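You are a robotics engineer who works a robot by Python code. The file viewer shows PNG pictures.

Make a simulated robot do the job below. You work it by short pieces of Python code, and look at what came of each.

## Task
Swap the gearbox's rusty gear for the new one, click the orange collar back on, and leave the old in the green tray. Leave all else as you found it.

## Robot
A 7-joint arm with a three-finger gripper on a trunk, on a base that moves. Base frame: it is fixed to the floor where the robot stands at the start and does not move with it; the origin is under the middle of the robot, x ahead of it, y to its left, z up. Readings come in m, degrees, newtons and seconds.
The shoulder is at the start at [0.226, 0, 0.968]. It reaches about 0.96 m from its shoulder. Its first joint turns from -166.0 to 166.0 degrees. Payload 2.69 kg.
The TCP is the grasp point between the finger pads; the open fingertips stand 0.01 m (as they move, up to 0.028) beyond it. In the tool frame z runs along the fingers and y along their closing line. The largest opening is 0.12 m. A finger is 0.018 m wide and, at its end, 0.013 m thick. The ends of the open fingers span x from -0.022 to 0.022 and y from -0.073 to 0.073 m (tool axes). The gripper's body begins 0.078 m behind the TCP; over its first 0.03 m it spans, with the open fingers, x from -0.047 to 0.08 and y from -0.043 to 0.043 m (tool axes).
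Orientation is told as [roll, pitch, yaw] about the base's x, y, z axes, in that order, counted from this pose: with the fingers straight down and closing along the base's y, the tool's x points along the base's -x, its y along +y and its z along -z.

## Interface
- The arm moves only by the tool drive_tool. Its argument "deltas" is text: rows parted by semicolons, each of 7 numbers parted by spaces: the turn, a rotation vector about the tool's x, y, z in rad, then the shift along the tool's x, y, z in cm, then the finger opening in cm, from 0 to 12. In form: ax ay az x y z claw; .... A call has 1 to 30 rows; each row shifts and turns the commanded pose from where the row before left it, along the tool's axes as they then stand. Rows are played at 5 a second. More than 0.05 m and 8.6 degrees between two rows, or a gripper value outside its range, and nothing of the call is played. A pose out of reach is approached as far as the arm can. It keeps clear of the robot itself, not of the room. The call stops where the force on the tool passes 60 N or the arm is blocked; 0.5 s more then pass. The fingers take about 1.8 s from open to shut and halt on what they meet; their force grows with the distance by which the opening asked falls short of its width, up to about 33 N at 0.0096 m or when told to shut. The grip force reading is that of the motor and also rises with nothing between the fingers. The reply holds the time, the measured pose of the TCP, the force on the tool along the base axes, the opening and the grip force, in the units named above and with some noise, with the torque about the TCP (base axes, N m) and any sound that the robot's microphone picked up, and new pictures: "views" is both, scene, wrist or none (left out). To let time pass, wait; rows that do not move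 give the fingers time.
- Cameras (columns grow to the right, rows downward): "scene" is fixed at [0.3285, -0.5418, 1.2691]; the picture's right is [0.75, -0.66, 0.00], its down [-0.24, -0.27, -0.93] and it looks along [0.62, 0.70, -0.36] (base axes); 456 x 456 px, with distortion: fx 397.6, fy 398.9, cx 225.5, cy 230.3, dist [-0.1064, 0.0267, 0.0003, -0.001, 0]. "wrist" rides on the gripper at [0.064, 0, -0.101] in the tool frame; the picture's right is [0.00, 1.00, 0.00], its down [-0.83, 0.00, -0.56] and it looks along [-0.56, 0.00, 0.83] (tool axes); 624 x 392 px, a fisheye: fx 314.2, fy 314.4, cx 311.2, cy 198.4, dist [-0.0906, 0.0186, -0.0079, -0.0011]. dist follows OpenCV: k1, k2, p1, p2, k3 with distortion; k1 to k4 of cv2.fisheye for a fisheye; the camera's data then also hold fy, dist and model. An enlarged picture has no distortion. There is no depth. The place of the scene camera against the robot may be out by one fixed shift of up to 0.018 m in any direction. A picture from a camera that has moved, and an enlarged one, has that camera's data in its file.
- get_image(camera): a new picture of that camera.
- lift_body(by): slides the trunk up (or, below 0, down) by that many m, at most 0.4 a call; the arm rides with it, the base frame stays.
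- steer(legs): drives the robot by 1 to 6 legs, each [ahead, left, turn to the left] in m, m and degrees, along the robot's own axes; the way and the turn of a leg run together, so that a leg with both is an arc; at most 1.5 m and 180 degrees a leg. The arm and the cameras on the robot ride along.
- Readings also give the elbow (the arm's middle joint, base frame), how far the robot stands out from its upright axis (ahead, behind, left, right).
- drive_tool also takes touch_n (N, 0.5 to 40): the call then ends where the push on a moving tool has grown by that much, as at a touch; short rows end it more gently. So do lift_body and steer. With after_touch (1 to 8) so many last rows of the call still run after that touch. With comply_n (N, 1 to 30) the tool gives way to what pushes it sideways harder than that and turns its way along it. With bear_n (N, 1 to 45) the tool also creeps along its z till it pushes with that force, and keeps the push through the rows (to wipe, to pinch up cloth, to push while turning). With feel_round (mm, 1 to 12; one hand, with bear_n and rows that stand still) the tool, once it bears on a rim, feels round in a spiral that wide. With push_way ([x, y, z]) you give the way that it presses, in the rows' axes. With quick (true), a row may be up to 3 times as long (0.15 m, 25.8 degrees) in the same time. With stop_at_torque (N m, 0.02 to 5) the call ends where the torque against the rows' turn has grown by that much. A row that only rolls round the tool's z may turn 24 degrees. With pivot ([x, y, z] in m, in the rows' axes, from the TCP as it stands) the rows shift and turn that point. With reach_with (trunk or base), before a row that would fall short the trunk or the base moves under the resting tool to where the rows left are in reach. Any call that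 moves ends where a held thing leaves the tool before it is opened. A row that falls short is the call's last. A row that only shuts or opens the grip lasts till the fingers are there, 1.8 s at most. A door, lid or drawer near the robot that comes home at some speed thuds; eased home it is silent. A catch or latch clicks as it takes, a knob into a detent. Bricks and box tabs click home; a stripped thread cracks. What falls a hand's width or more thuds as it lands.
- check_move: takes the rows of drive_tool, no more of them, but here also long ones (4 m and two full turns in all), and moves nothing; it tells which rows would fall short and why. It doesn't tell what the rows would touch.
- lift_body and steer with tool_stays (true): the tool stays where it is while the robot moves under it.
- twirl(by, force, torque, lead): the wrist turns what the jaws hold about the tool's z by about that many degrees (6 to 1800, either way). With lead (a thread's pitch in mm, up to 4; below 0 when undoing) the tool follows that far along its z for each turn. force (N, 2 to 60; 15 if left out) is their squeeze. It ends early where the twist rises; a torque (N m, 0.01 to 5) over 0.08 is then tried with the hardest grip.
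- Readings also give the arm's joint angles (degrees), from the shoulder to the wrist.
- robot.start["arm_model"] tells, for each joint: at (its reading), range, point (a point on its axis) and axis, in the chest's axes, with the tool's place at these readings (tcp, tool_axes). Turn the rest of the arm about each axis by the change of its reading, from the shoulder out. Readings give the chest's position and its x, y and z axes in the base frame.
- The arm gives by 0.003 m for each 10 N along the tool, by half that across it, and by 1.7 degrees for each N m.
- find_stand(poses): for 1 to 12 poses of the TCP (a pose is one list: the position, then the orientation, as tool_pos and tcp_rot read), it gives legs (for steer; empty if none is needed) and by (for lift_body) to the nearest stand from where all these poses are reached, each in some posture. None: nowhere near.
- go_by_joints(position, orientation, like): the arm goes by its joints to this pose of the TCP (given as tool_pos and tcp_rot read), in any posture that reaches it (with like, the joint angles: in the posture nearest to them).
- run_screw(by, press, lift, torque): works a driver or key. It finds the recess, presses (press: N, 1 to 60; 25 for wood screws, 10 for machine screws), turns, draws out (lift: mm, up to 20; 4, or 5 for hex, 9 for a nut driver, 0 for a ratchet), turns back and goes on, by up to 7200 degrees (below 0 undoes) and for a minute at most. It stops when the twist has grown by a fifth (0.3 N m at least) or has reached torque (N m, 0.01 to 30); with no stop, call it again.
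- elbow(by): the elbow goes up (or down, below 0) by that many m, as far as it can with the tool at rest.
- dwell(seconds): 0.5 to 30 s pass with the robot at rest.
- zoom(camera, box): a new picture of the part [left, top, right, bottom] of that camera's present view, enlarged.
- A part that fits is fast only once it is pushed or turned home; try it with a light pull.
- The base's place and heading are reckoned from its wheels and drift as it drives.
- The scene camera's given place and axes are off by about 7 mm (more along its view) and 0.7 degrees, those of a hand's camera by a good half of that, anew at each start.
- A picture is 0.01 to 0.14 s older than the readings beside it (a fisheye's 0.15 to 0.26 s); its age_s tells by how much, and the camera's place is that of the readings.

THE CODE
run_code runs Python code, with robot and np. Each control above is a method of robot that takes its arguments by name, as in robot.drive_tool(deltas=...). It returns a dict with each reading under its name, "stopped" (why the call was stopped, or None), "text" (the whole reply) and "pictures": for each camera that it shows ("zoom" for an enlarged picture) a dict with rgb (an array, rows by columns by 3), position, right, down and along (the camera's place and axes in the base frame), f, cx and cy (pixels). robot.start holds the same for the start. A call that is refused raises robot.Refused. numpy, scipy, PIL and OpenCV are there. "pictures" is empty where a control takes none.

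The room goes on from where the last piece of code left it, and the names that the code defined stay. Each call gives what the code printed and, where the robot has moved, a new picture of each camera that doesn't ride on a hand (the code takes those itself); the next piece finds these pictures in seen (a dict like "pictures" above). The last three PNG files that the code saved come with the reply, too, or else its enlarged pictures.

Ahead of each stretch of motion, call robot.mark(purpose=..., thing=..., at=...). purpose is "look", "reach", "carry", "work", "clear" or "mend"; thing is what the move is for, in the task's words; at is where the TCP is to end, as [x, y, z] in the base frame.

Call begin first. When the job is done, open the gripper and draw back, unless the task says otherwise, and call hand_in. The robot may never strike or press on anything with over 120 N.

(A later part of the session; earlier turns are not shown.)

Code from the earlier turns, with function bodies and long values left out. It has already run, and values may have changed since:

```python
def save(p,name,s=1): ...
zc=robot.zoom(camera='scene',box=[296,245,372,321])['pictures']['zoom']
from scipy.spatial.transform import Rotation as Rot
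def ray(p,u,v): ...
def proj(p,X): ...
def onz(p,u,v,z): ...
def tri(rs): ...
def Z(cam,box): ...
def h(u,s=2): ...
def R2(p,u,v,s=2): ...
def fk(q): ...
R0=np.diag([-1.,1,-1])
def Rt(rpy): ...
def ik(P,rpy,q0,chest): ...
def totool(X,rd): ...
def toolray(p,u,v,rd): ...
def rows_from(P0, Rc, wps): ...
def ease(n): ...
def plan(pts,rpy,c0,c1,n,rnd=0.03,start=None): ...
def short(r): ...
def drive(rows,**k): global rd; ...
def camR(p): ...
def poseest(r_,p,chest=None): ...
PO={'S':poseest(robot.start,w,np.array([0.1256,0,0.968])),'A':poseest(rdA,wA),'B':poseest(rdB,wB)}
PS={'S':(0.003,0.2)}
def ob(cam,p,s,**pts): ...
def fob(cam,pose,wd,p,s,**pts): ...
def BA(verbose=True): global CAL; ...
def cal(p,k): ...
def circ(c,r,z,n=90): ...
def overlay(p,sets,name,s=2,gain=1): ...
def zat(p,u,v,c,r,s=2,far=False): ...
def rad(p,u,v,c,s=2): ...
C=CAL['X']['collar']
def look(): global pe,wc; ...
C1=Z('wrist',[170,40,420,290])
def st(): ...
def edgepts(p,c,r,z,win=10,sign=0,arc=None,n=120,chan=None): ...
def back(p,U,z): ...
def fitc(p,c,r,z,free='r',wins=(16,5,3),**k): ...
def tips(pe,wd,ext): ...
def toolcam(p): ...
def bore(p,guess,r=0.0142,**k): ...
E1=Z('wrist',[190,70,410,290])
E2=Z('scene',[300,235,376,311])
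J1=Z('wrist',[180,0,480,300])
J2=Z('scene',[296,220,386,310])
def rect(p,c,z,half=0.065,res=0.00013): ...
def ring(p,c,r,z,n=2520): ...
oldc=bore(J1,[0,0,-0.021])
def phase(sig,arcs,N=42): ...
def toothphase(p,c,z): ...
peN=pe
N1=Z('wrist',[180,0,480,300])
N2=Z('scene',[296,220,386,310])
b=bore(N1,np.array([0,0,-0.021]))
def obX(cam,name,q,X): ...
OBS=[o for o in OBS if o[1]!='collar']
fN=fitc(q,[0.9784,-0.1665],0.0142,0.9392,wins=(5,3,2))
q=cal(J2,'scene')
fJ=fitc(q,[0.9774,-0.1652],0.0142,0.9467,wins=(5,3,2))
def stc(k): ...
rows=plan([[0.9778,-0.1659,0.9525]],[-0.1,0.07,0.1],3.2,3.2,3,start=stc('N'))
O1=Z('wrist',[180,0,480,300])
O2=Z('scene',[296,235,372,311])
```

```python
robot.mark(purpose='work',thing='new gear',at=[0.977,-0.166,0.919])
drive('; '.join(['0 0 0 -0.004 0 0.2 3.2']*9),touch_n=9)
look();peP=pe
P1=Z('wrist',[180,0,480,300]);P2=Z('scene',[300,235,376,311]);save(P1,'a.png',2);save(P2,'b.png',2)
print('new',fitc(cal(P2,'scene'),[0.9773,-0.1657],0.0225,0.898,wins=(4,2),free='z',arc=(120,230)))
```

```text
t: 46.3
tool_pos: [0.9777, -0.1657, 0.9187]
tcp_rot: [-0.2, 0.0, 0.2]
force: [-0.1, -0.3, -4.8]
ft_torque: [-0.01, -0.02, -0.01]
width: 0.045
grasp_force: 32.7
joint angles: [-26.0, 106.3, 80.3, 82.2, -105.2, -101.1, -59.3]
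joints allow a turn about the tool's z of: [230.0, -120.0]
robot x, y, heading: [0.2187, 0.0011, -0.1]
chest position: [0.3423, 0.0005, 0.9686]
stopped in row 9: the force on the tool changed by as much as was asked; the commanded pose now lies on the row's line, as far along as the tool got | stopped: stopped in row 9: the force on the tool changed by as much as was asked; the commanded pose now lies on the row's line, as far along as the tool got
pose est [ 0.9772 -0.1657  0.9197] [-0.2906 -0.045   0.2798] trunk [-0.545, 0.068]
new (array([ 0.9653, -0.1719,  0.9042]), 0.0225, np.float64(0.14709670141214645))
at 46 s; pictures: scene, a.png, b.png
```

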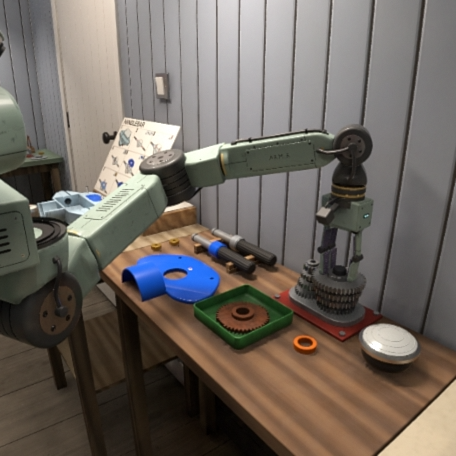

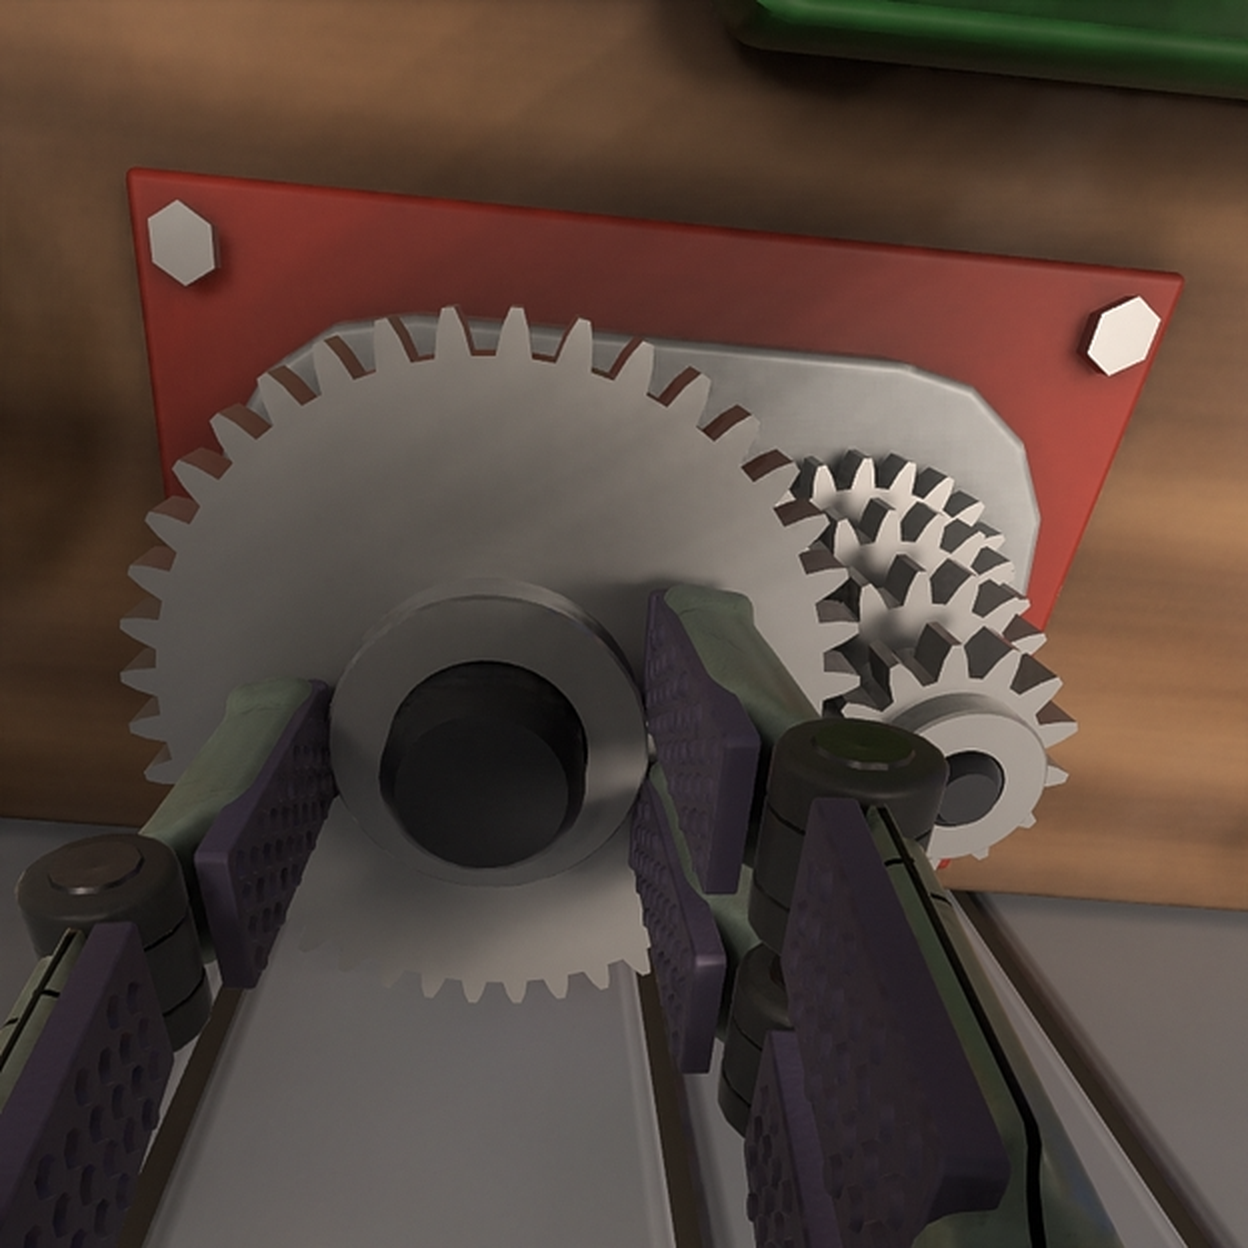

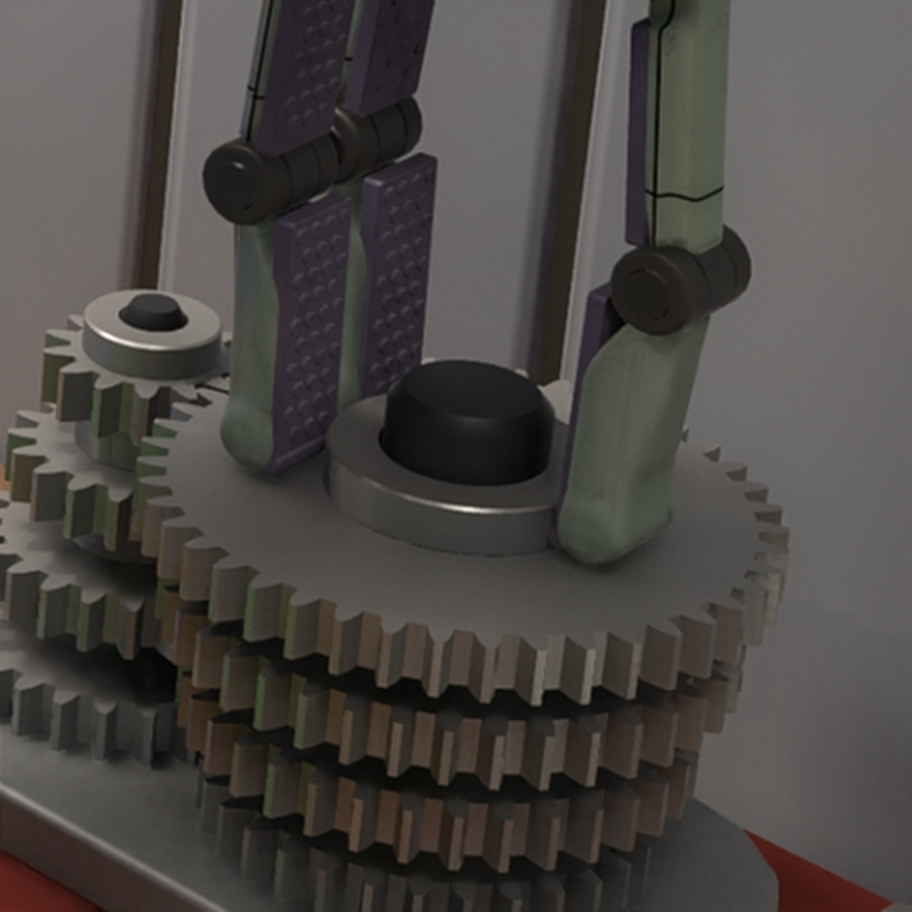

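```python
Q0=Z('scene',[267,305,343,381]);fc=fitc(cal(Q0,'scene'),[0.8407,-0.1931],0.0142,0.8122,wins=(6,3,2),sign=1);print(fc)
robot.mark(purpose='clear',thing='new gear',at=[0.977,-0.1657,0.965])
drive('0 0 0 0 0 0 5.8')
robot.mark(purpose='reach',thing='orange collar',at=[0.8405,-0.1935,0.831])
rows=plan([[0.9772,-0.1657,0.968],[0.8405,-0.1937,0.968],[0.8405,-0.1937,0.848]],[0,0,0],5.8,5.8,14,rnd=0.045,start=st())
print(robot.check_move(deltas=rows)['text'])
drive(rows+'; 0 0 0 0 0 0 5.8; 0 0 0 0 0 0 5.8')
look();peQ=pe
Q1=Z('wrist',[190,60,410,280]);Q2=Z('scene',[270,255,390,375]);save(Q1,'a.png',1.5);save(Q2,'b.png',2)
b=bore(Q1,fc[0]-pe[0],sign=1,chan=(1,0,-1));print(b,pe[0]+pe[1]@R0@b[0])
```

```text
(array([ 0.8403, -0.1936,  0.8122]), np.float64(0.014266399463885956), np.float64(0.0027650128681519157))
t: 46.8
tool_pos: [0.975, -0.165, 0.9195]
tcp_rot: [-0.2, 0.0, 0.2]
force: [-0.1, -0.7, 0.2]
mean force: [-0.1, 0.14, -1.68]
ft_torque: [0.01, -0.03, -0.01]
width: 0.0576
grasp_force: 0.1
joint angles: [-26.1, 106.2, 80.3, 82.5, -105.2, -101.1, -59.6]
joints allow a turn about the tool's z of: [230.0, -120.0]
robot x, y, heading: [0.2187, 0.0011, -0.1]
chest position: [0.3421, 0.0006, 0.9688] | stopped: None
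every row is in reach
t: 50.3
tool_pos: [0.8418, -0.1938, 0.8473]
tcp_rot: [0.4, 0.0, 0.1]
force: [-0.5, 0.8, -0.2]
mean force: [0.29, -0.25, -0.43]
ft_torque: [0.0, 0.01, -0.03]
width: 0.0576
grasp_force: 0.1
joint angles: [-32.1, 103.5, 81.4, 112.6, -105.7, -92.9, -82.0]
joints allow a turn about the tool's z of: [250.0, -90.0]
robot x, y, heading: [0.2187, 0.0011, -0.1]
chest position: [0.3421, 0.0005, 0.9687] | stopped: None
pose est [ 0.8411 -0.1939  0.8477] [0.3737 0.011  0.1891] trunk [-0.545, 0.068]
(array([-0.0002,  0.0005, -0.035 ]), 0.0142, np.float64(0.000879090195468786)) [ 0.841  -0.1932  0.8127]
at 50 s; pictures: scene, a.png, b.png
```

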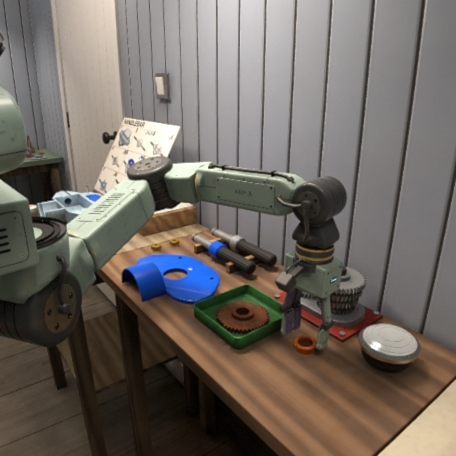

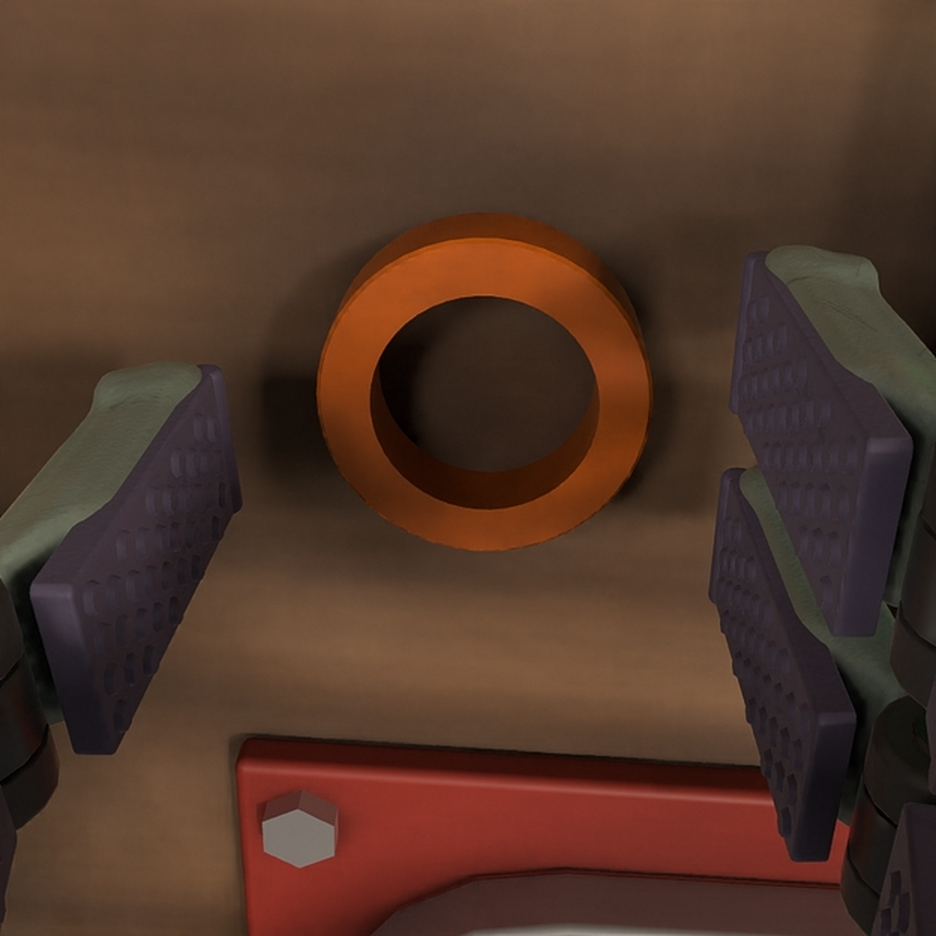

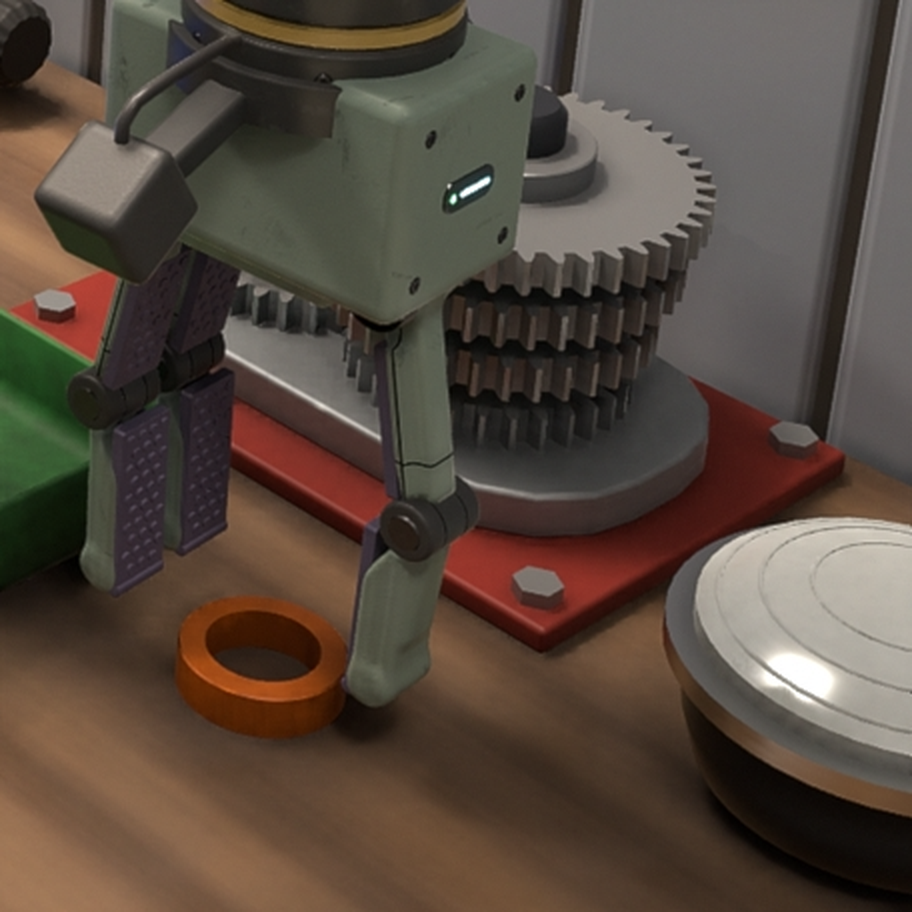

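```python
rows=plan([[0.8408,-0.1935,0.8328]],[0.1,0,0.19],5.8,5.0,3,start=st())
drive(rows+'; 0 0 0 0 0 0 5.0; 0 0 0 0 0 0 2.8; 0 0 0 0 0 0 2.8; 0 0 0 0 0 0 2.8')
look();peR=pe
R1=Z('wrist',[190,70,410,290]);save(R1,'a.png',1.5)
b=bore(R1,[0,0,-0.02],sign=1,chan=(1,0,-1));print(b,pe[0]+pe[1]@R0@b[0])
```

```text
t: 52.3
tool_pos: [0.8398, -0.1923, 0.8313]
tcp_rot: [-0.3, 0.1, 0.2]
force: [0.4, -0.7, -0.5]
mean force: [0.1, -0.15, 0.31]
ft_torque: [0.02, -0.02, 0.01]
width: 0.0414
grasp_force: 32.9
joint angles: [-32.6, 102.0, 82.5, 113.7, -104.1, -91.6, -82.2]
joints allow a turn about the tool's z of: [250.0, -90.0]
robot x, y, heading: [0.2187, 0.0011, -0.1]
chest position: [0.3421, 0.0005, 0.9687] | stopped: None
pose est [ 0.8402 -0.193   0.8322] [-0.2974  0.0848  0.2041] trunk [-0.545, 0.068]
(array([ 0.0004,  0.0004, -0.0202]), 0.0142, np.float64(0.004056571593951536)) [ 0.8406 -0.1927  0.812 ]
at 52 s; pictures: scene, a.png
```

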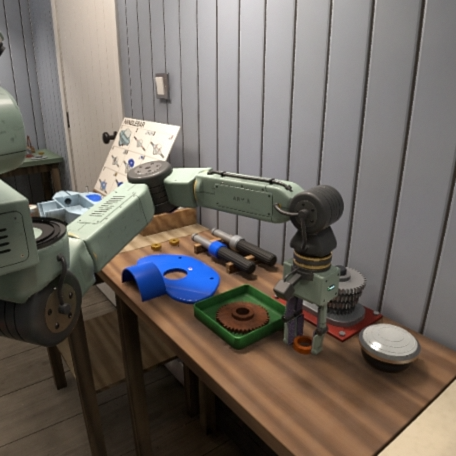

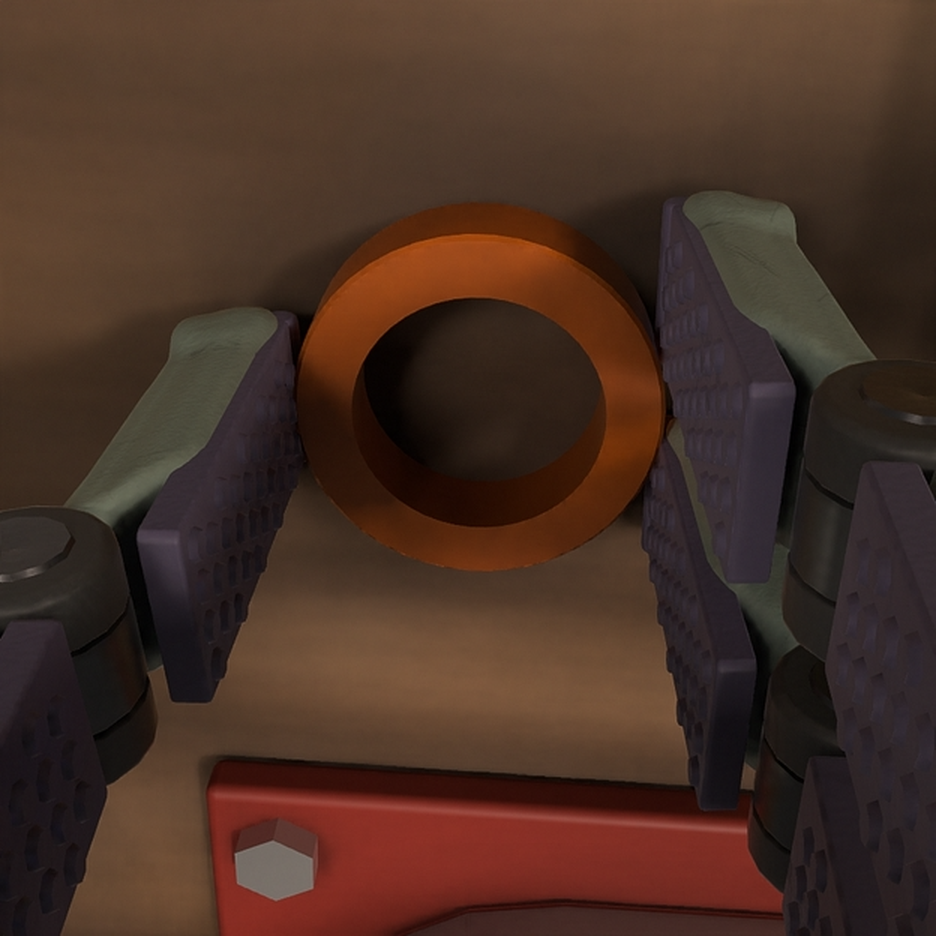

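```python
robot.mark(purpose='carry',thing='orange collar',at=[0.9769,-0.1659,0.9302])
rows=plan([[0.8402,-0.193,0.970],[0.9765,-0.1659,0.970],[0.9765,-0.1659,0.950]],[-0.2,0.08,0.2],2.8,2.8,14,rnd=0.05,start=st())
print(robot.check_move(deltas=rows)['text'])
drive(rows+'; 0 0 0 0 0 0 2.8; 0 0 0 0 0 0 2.8')
look();peT=pe
T1=Z('wrist',[180,0,480,300]);T2=Z('scene',[300,230,376,306]);save(T1,'a.png',2);save(T2,'b.png',2)
b=bore(T1,[0.0004,0.0004,-0.0202],wins=(4,2));print(b,pe[0]+pe[1]@R0@b[0])
fT=fitc(cal(T2,'scene'),pe[0]+pe[1]@R0@b[0],0.0142,(pe[0]+pe[1]@R0@b[0])[2],wins=(5,3,2));print(fT)
```

```text
every row is in reach
t: 55.6
tool_pos: [0.9775, -0.167, 0.9515]
tcp_rot: [0.0, -0.1, 0.1]
force: [-0.6, 0.6, -0.6]
mean force: [0.41, 0.0, -0.72]
ft_torque: [-0.01, 0.03, 0.0]
width: 0.0414
grasp_force: 32.9
joint angles: [-24.6, 108.4, 78.6, 78.9, -106.4, -104.2, -58.3]
joints allow a turn about the tool's z of: [230.0, -120.0]
robot x, y, heading: [0.2187, 0.0011, -0.1]
chest position: [0.3421, 0.0006, 0.9689] | stopped: None
pose est [ 0.9767 -0.1674  0.9511] [-0.0154 -0.0459  0.1623] trunk [-0.545, 0.068]
(array([ 0.0005,  0.0003, -0.0204]), 0.0142, np.float64(0.006602083870844815)) [ 0.9772 -0.1671  0.9307]
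(array([ 0.9767, -0.1674,  0.9307]), np.float64(0.014341672625010002), np.float64(0.0732209278320557))
at 56 s; pictures: scene, a.png, b.png
```

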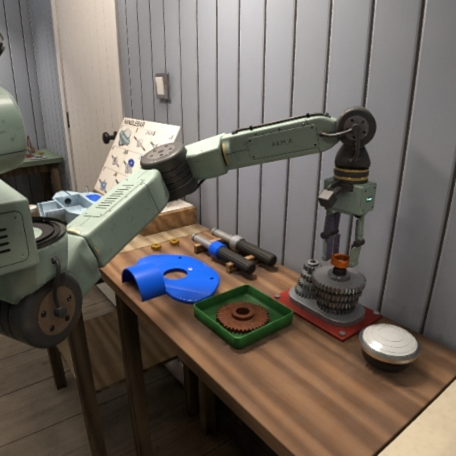

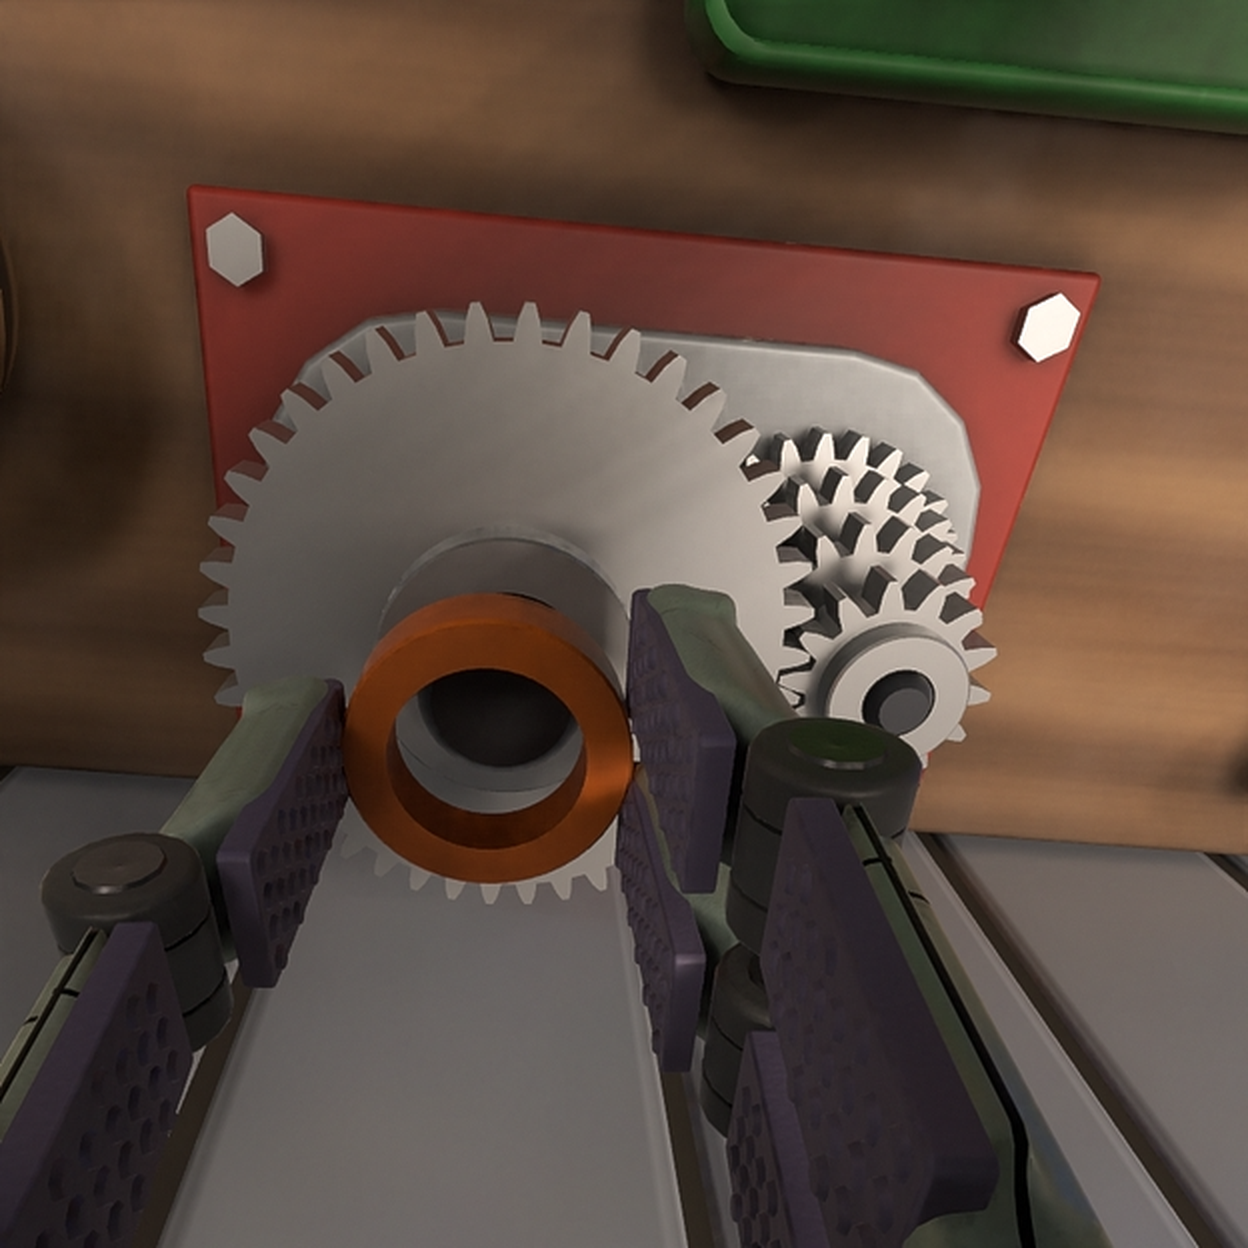

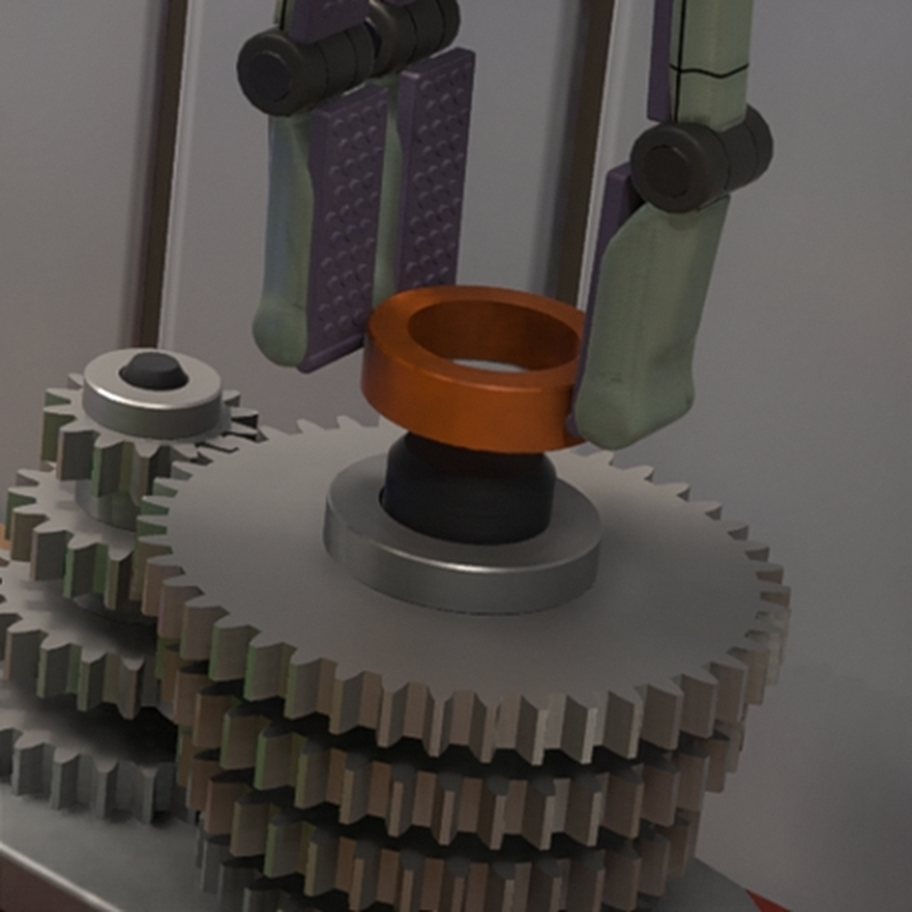

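```python
PO['T']=peT;ob('T',T1,2,bFR=(235,250),bFL=(1049,327),pin=(904,709))
obX('scene','colT',cal(T2,'scene'),fT[0]);obX('T','colT',toolcam(T1),b[0])
BA(False)
P_,R_=CAL['po']['T'];cT=P_+R_@R0@b[0];dd=CAL['X']['collar']-cT;print(P_,cT,CAL['X']['colT'],CAL['X']['collar'],dd)
assert np.linalg.norm(dd[:2])<0.003
robot.mark(purpose='work',thing='orange collar',at=[0.9768,-0.166,0.9303])
rows=plan([P_+[dd[0]+0.0003,dd[1],-0.007]],None,2.8,2.8,3,start=stc('T'))
drive(rows+'; '+'; '.join(['0 0 0 0 0 0.2 2.8']*12),touch_n=24)
look();peU=pe
U1=Z('wrist',[190,70,410,290]);U2=Z('scene',[300,235,376,311]);save(U1,'a.png',1.5);save(U2,'b.png',2)
b=bore(U1,[0.0004,0.0004,-0.0202],sign=1,chan=(1,0,-1));print(b,pe[0]+pe[1]@R0@b[0])
```

```text
[ 0.9766 -0.1675  0.9511] [ 0.9771 -0.1672  0.9307] [ 0.9772 -0.1672  0.9305] [ 0.9773 -0.1657  0.9101] [ 0.0001  0.0015 -0.0206]
t: 59.0
tool_pos: [0.9771, -0.166, 0.9288]
tcp_rot: [-0.3, -0.6, 0.0]
force: [3.7, -1.0, 19.1]
ft_torque: [0.0, -0.15, -0.05]
width: 0.0414
grasp_force: 32.9
joint angles: [-25.8, 106.7, 79.7, 81.9, -105.0, -101.6, -59.2]
joints allow a turn about the tool's z of: [230.0, -120.0]
robot x, y, heading: [0.2187, 0.0011, -0.1]
chest position: [0.3422, 0.0024, 0.9698]
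heard: snap | stopped: None
pose est [ 0.9769 -0.1663  0.9278] [-0.2789 -0.6776  0.1248] trunk [-0.545, 0.068]
(array([ 0.0002,  0.0005, -0.0196]), 0.0142, np.float64(0.004590452403672313)) [ 0.9773 -0.1659  0.9083]
at 59 s; pictures: scene, a.png, b.png
```

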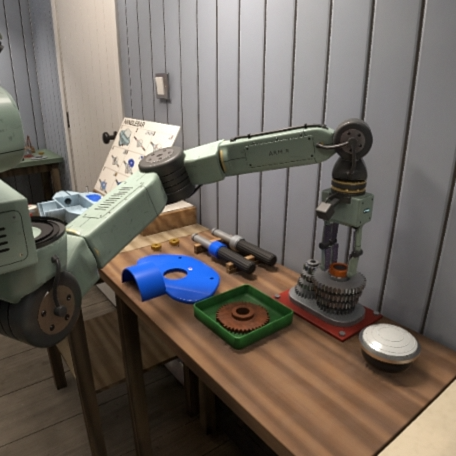

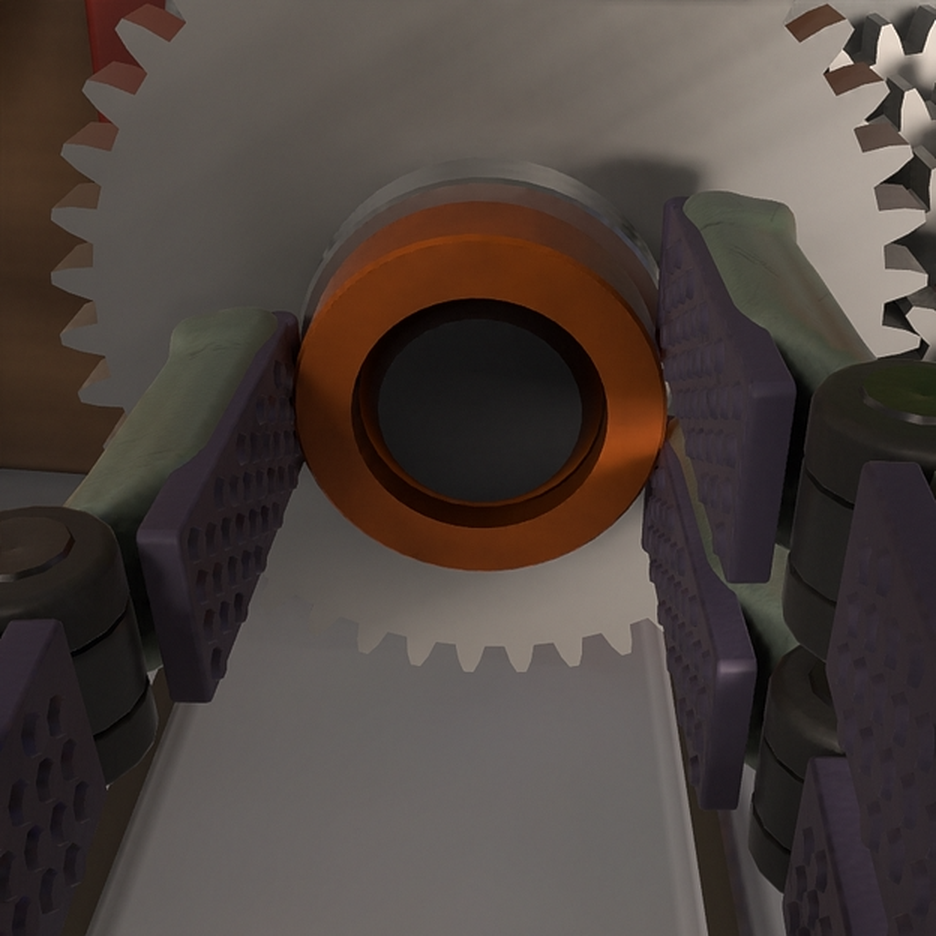

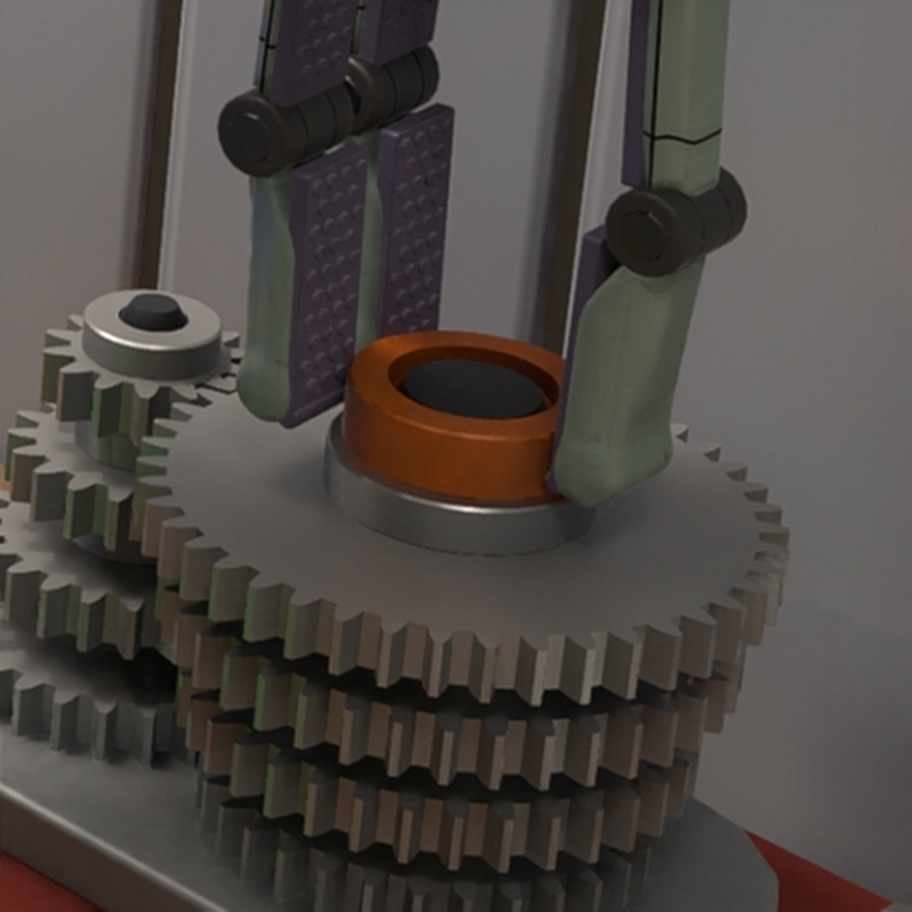

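```python
robot.mark(purpose='work',thing='orange collar',at=[0.9768,-0.166,0.931])
drive('0 0 0 0 0 -0.35 2.8; 0 0 0 0 0 -0.35 2.8; 0 0 0 0 0 -0.2 2.8; 0 0 0 0 0 -0.1 2.8; 0 0 0 0 0 0 2.8; 0 0 0 0 0 0 2.8; 0 0 0 0 0 0 2.8')
V2=Z('scene',[300,235,376,311]);save(V2,'b.png',2)
for p in (E2,U2,V2): print(fitc(cal(p,'scene'),CAL['X']['collar'],0.0142,0.9101,wins=(4,2),sign=1,chan=(1,0,-1),free='none'))
```

```text
t: 60.5
tool_pos: [0.9774, -0.166, 0.9288]
tcp_rot: [-0.2, -0.3, 0.0]
force: [1.4, -2.5, -3.2]
mean force: [1.78, -2.35, -2.56]
ft_torque: [-0.07, -0.07, -0.02]
width: 0.0414
grasp_force: 33.2
joint angles: [-25.7, 106.7, 79.5, 81.4, -105.2, -102.1, -59.1]
joints allow a turn about the tool's z of: [230.0, -120.0]
robot x, y, heading: [0.2187, 0.0011, -0.1]
chest position: [0.3434, -0.0004, 0.9684] | stopped: None
(array([ 0.9773, -0.1656,  0.9101]), 0.0142, np.float64(0.09278501268059937))
(array([ 0.9773, -0.1656,  0.9101]), 0.0142, np.float64(0.10742073045771991))
(array([ 0.9772, -0.1656,  0.9101]), 0.0142, np.float64(0.0846143525014189))
at 61 s; pictures: scene, b.png
```

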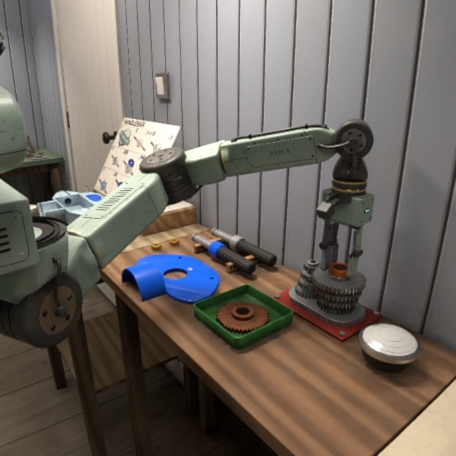

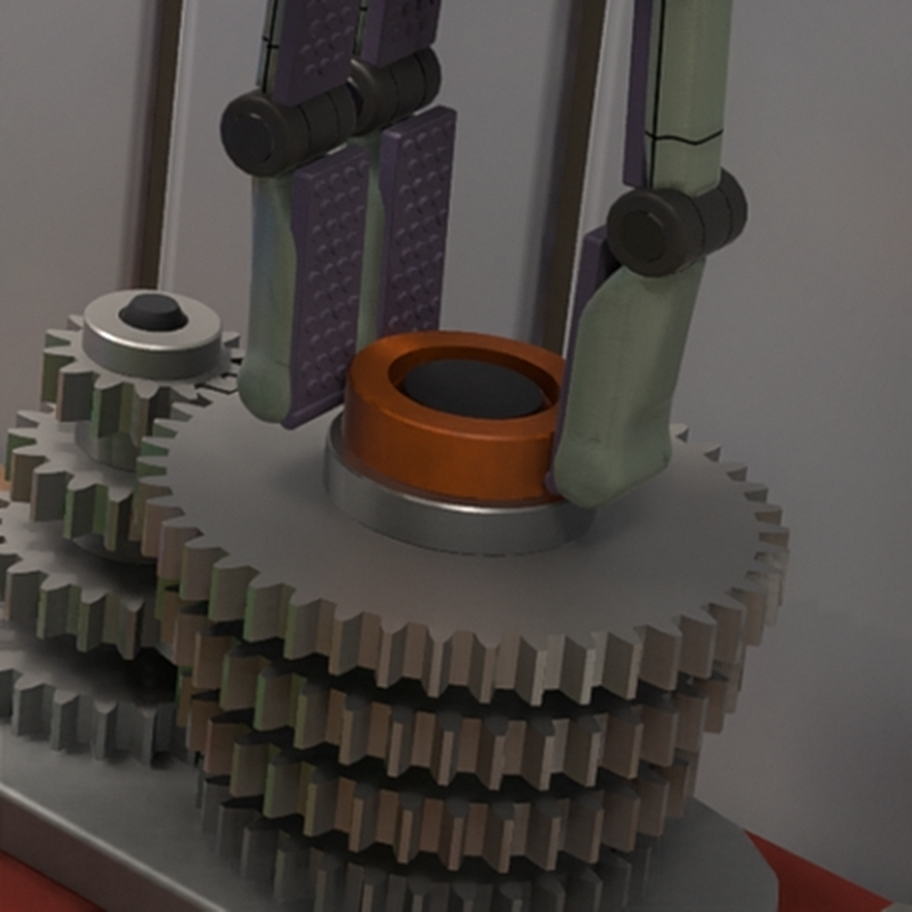

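```python
look()
robot.mark(purpose='clear',thing='orange collar',at=[0.88,-0.12,1.04])
drive('0 0 0 0 0 0 6.0')
rows=plan([[0.975,-0.166,1.00],[0.88,-0.12,1.04]],[0,0,0],6.0,10.0,9,rnd=0.035,start=st())
print(robot.check_move(deltas=rows)['text'])
drive(rows)
look()
X1=Z('wrist',[130,40,400,310]);X2=Z('scene',[296,245,372,321]);X3=Z('scene',[180,220,420,430])
save(X1,'a.png',1.5);save(X2,'b.png',2);save(X3,'c.png',2)
for p in (zc,X2): print(fitc(cal(p,'scene'),CAL['X']['collar'],0.0142,0.9101,wins=(4,2),sign=1,free='none'))
```

```text
pose est [ 0.9772 -0.1659  0.9291] [-0.2637 -0.2613  0.1459] trunk [-0.545, 0.068]
t: 61.3
tool_pos: [0.9765, -0.1647, 0.9287]
tcp_rot: [0.1, 0.2, 0.0]
force: [0.8, 0.3, -0.6]
mean force: [0.54, -0.86, -0.93]
ft_torque: [0.02, 0.0, -0.02]
width: 0.0599
grasp_force: 0.0
joint angles: [-25.5, 106.7, 79.6, 81.1, -105.4, -102.6, -59.0]
joints allow a turn about the tool's z of: [230.0, -120.0]
robot x, y, heading: [0.2187, 0.0011, -0.1]
chest position: [0.3432, -0.0002, 0.9685] | stopped: None
every row is in reach
t: 63.6
tool_pos: [0.8783, -0.1194, 1.0409]
tcp_rot: [0.4, 0.0, -0.4]
force: [-0.5, -0.2, 0.4]
ft_torque: [0.03, 0.02, -0.02]
width: 0.0997
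grasp_force: 0.0
joint angles: [-37.5, 115.6, 65.8, 92.6, -118.4, -110.8, -65.5]
joints allow a turn about the tool's z of: [240.0, -110.0]
robot x, y, heading: [0.2187, 0.0011, -0.1]
chest position: [0.343, 0.0004, 0.9678] | stopped: None
pose est [ 0.8782 -0.12    1.0423] [ 0.391  -0.005  -0.3194] trunk [-0.545, 0.068]
(array([ 0.9772, -0.1657,  0.9101]), 0.0142, np.float64(0.01250247302890875))
(array([ 0.9772, -0.1657,  0.9101]), 0.0142, np.float64(0.011179304185903946))
at 64 s; pictures: scene, a.png, b.png, c.png
```

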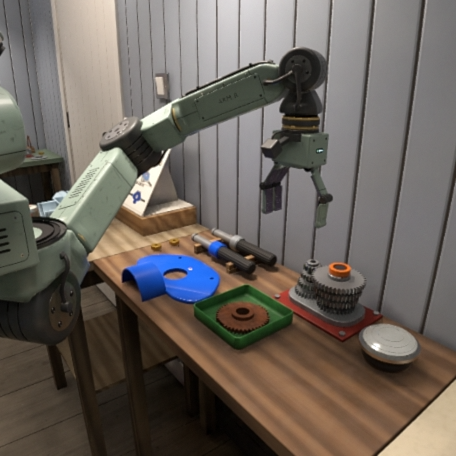

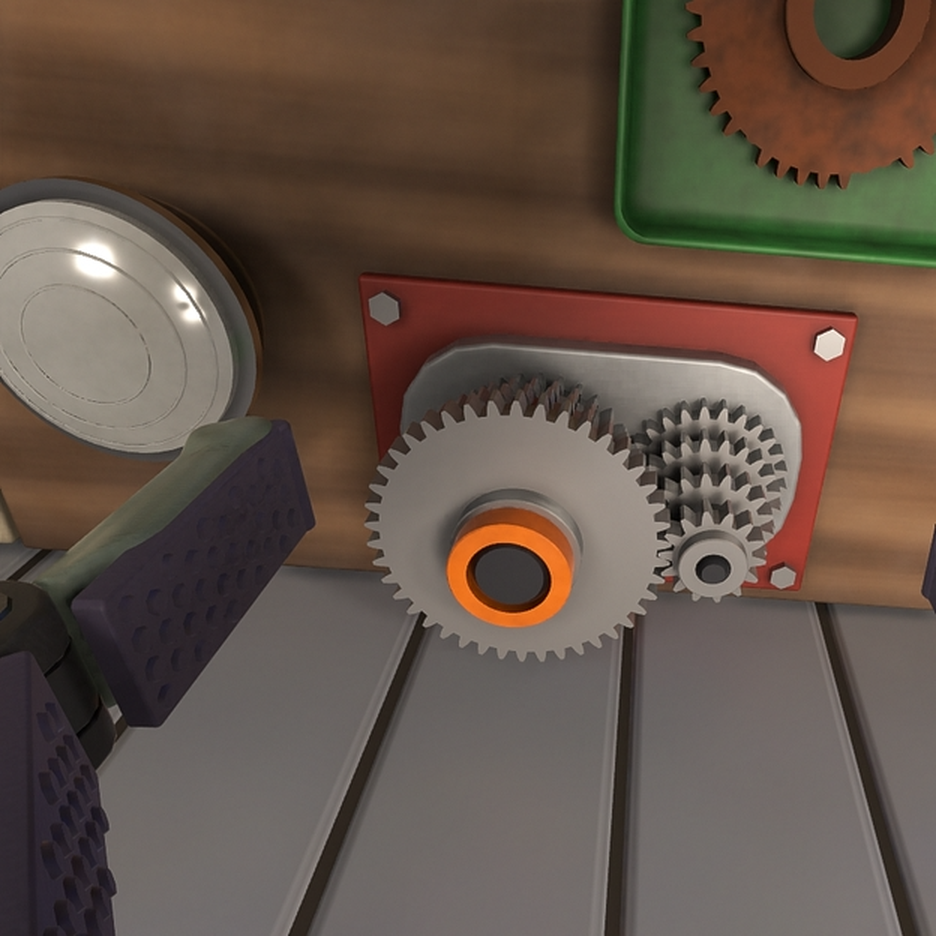

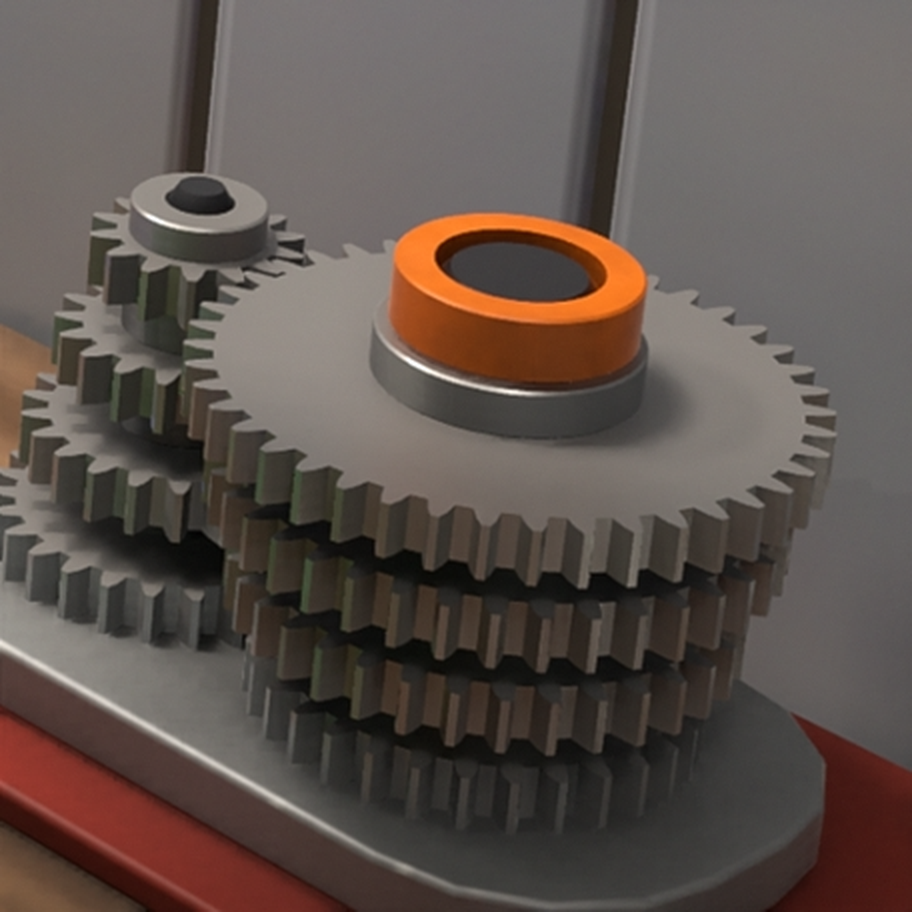

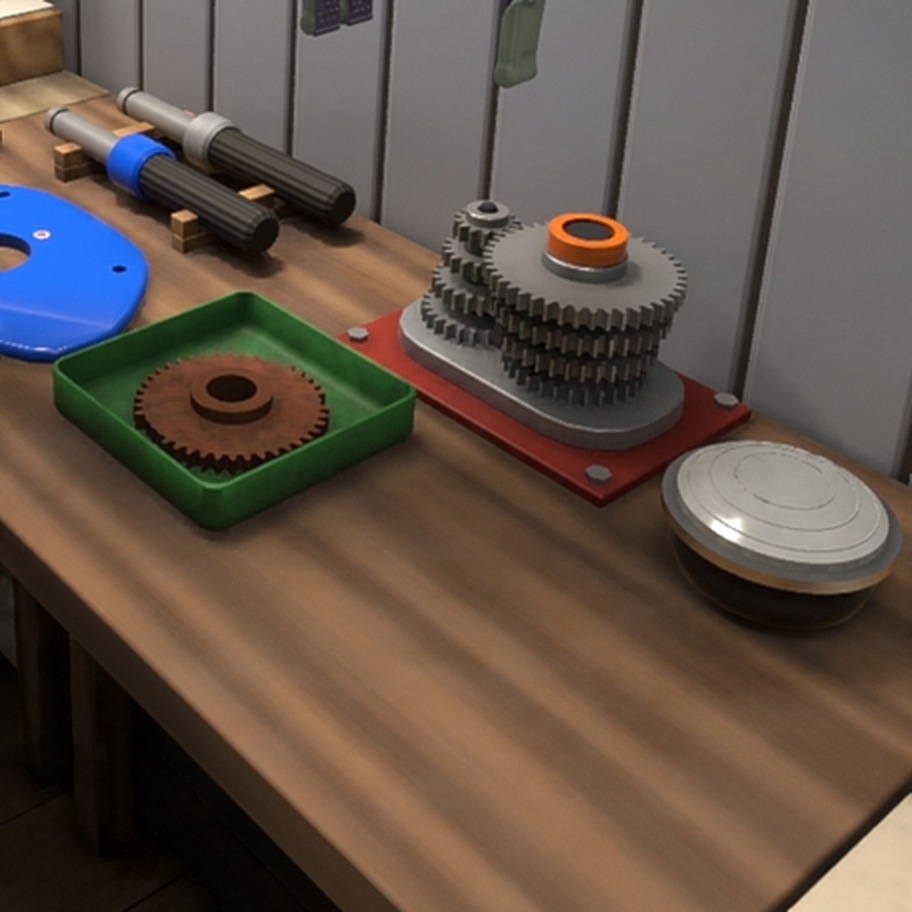

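Request:
hand_in()

```text
Handed in.
```

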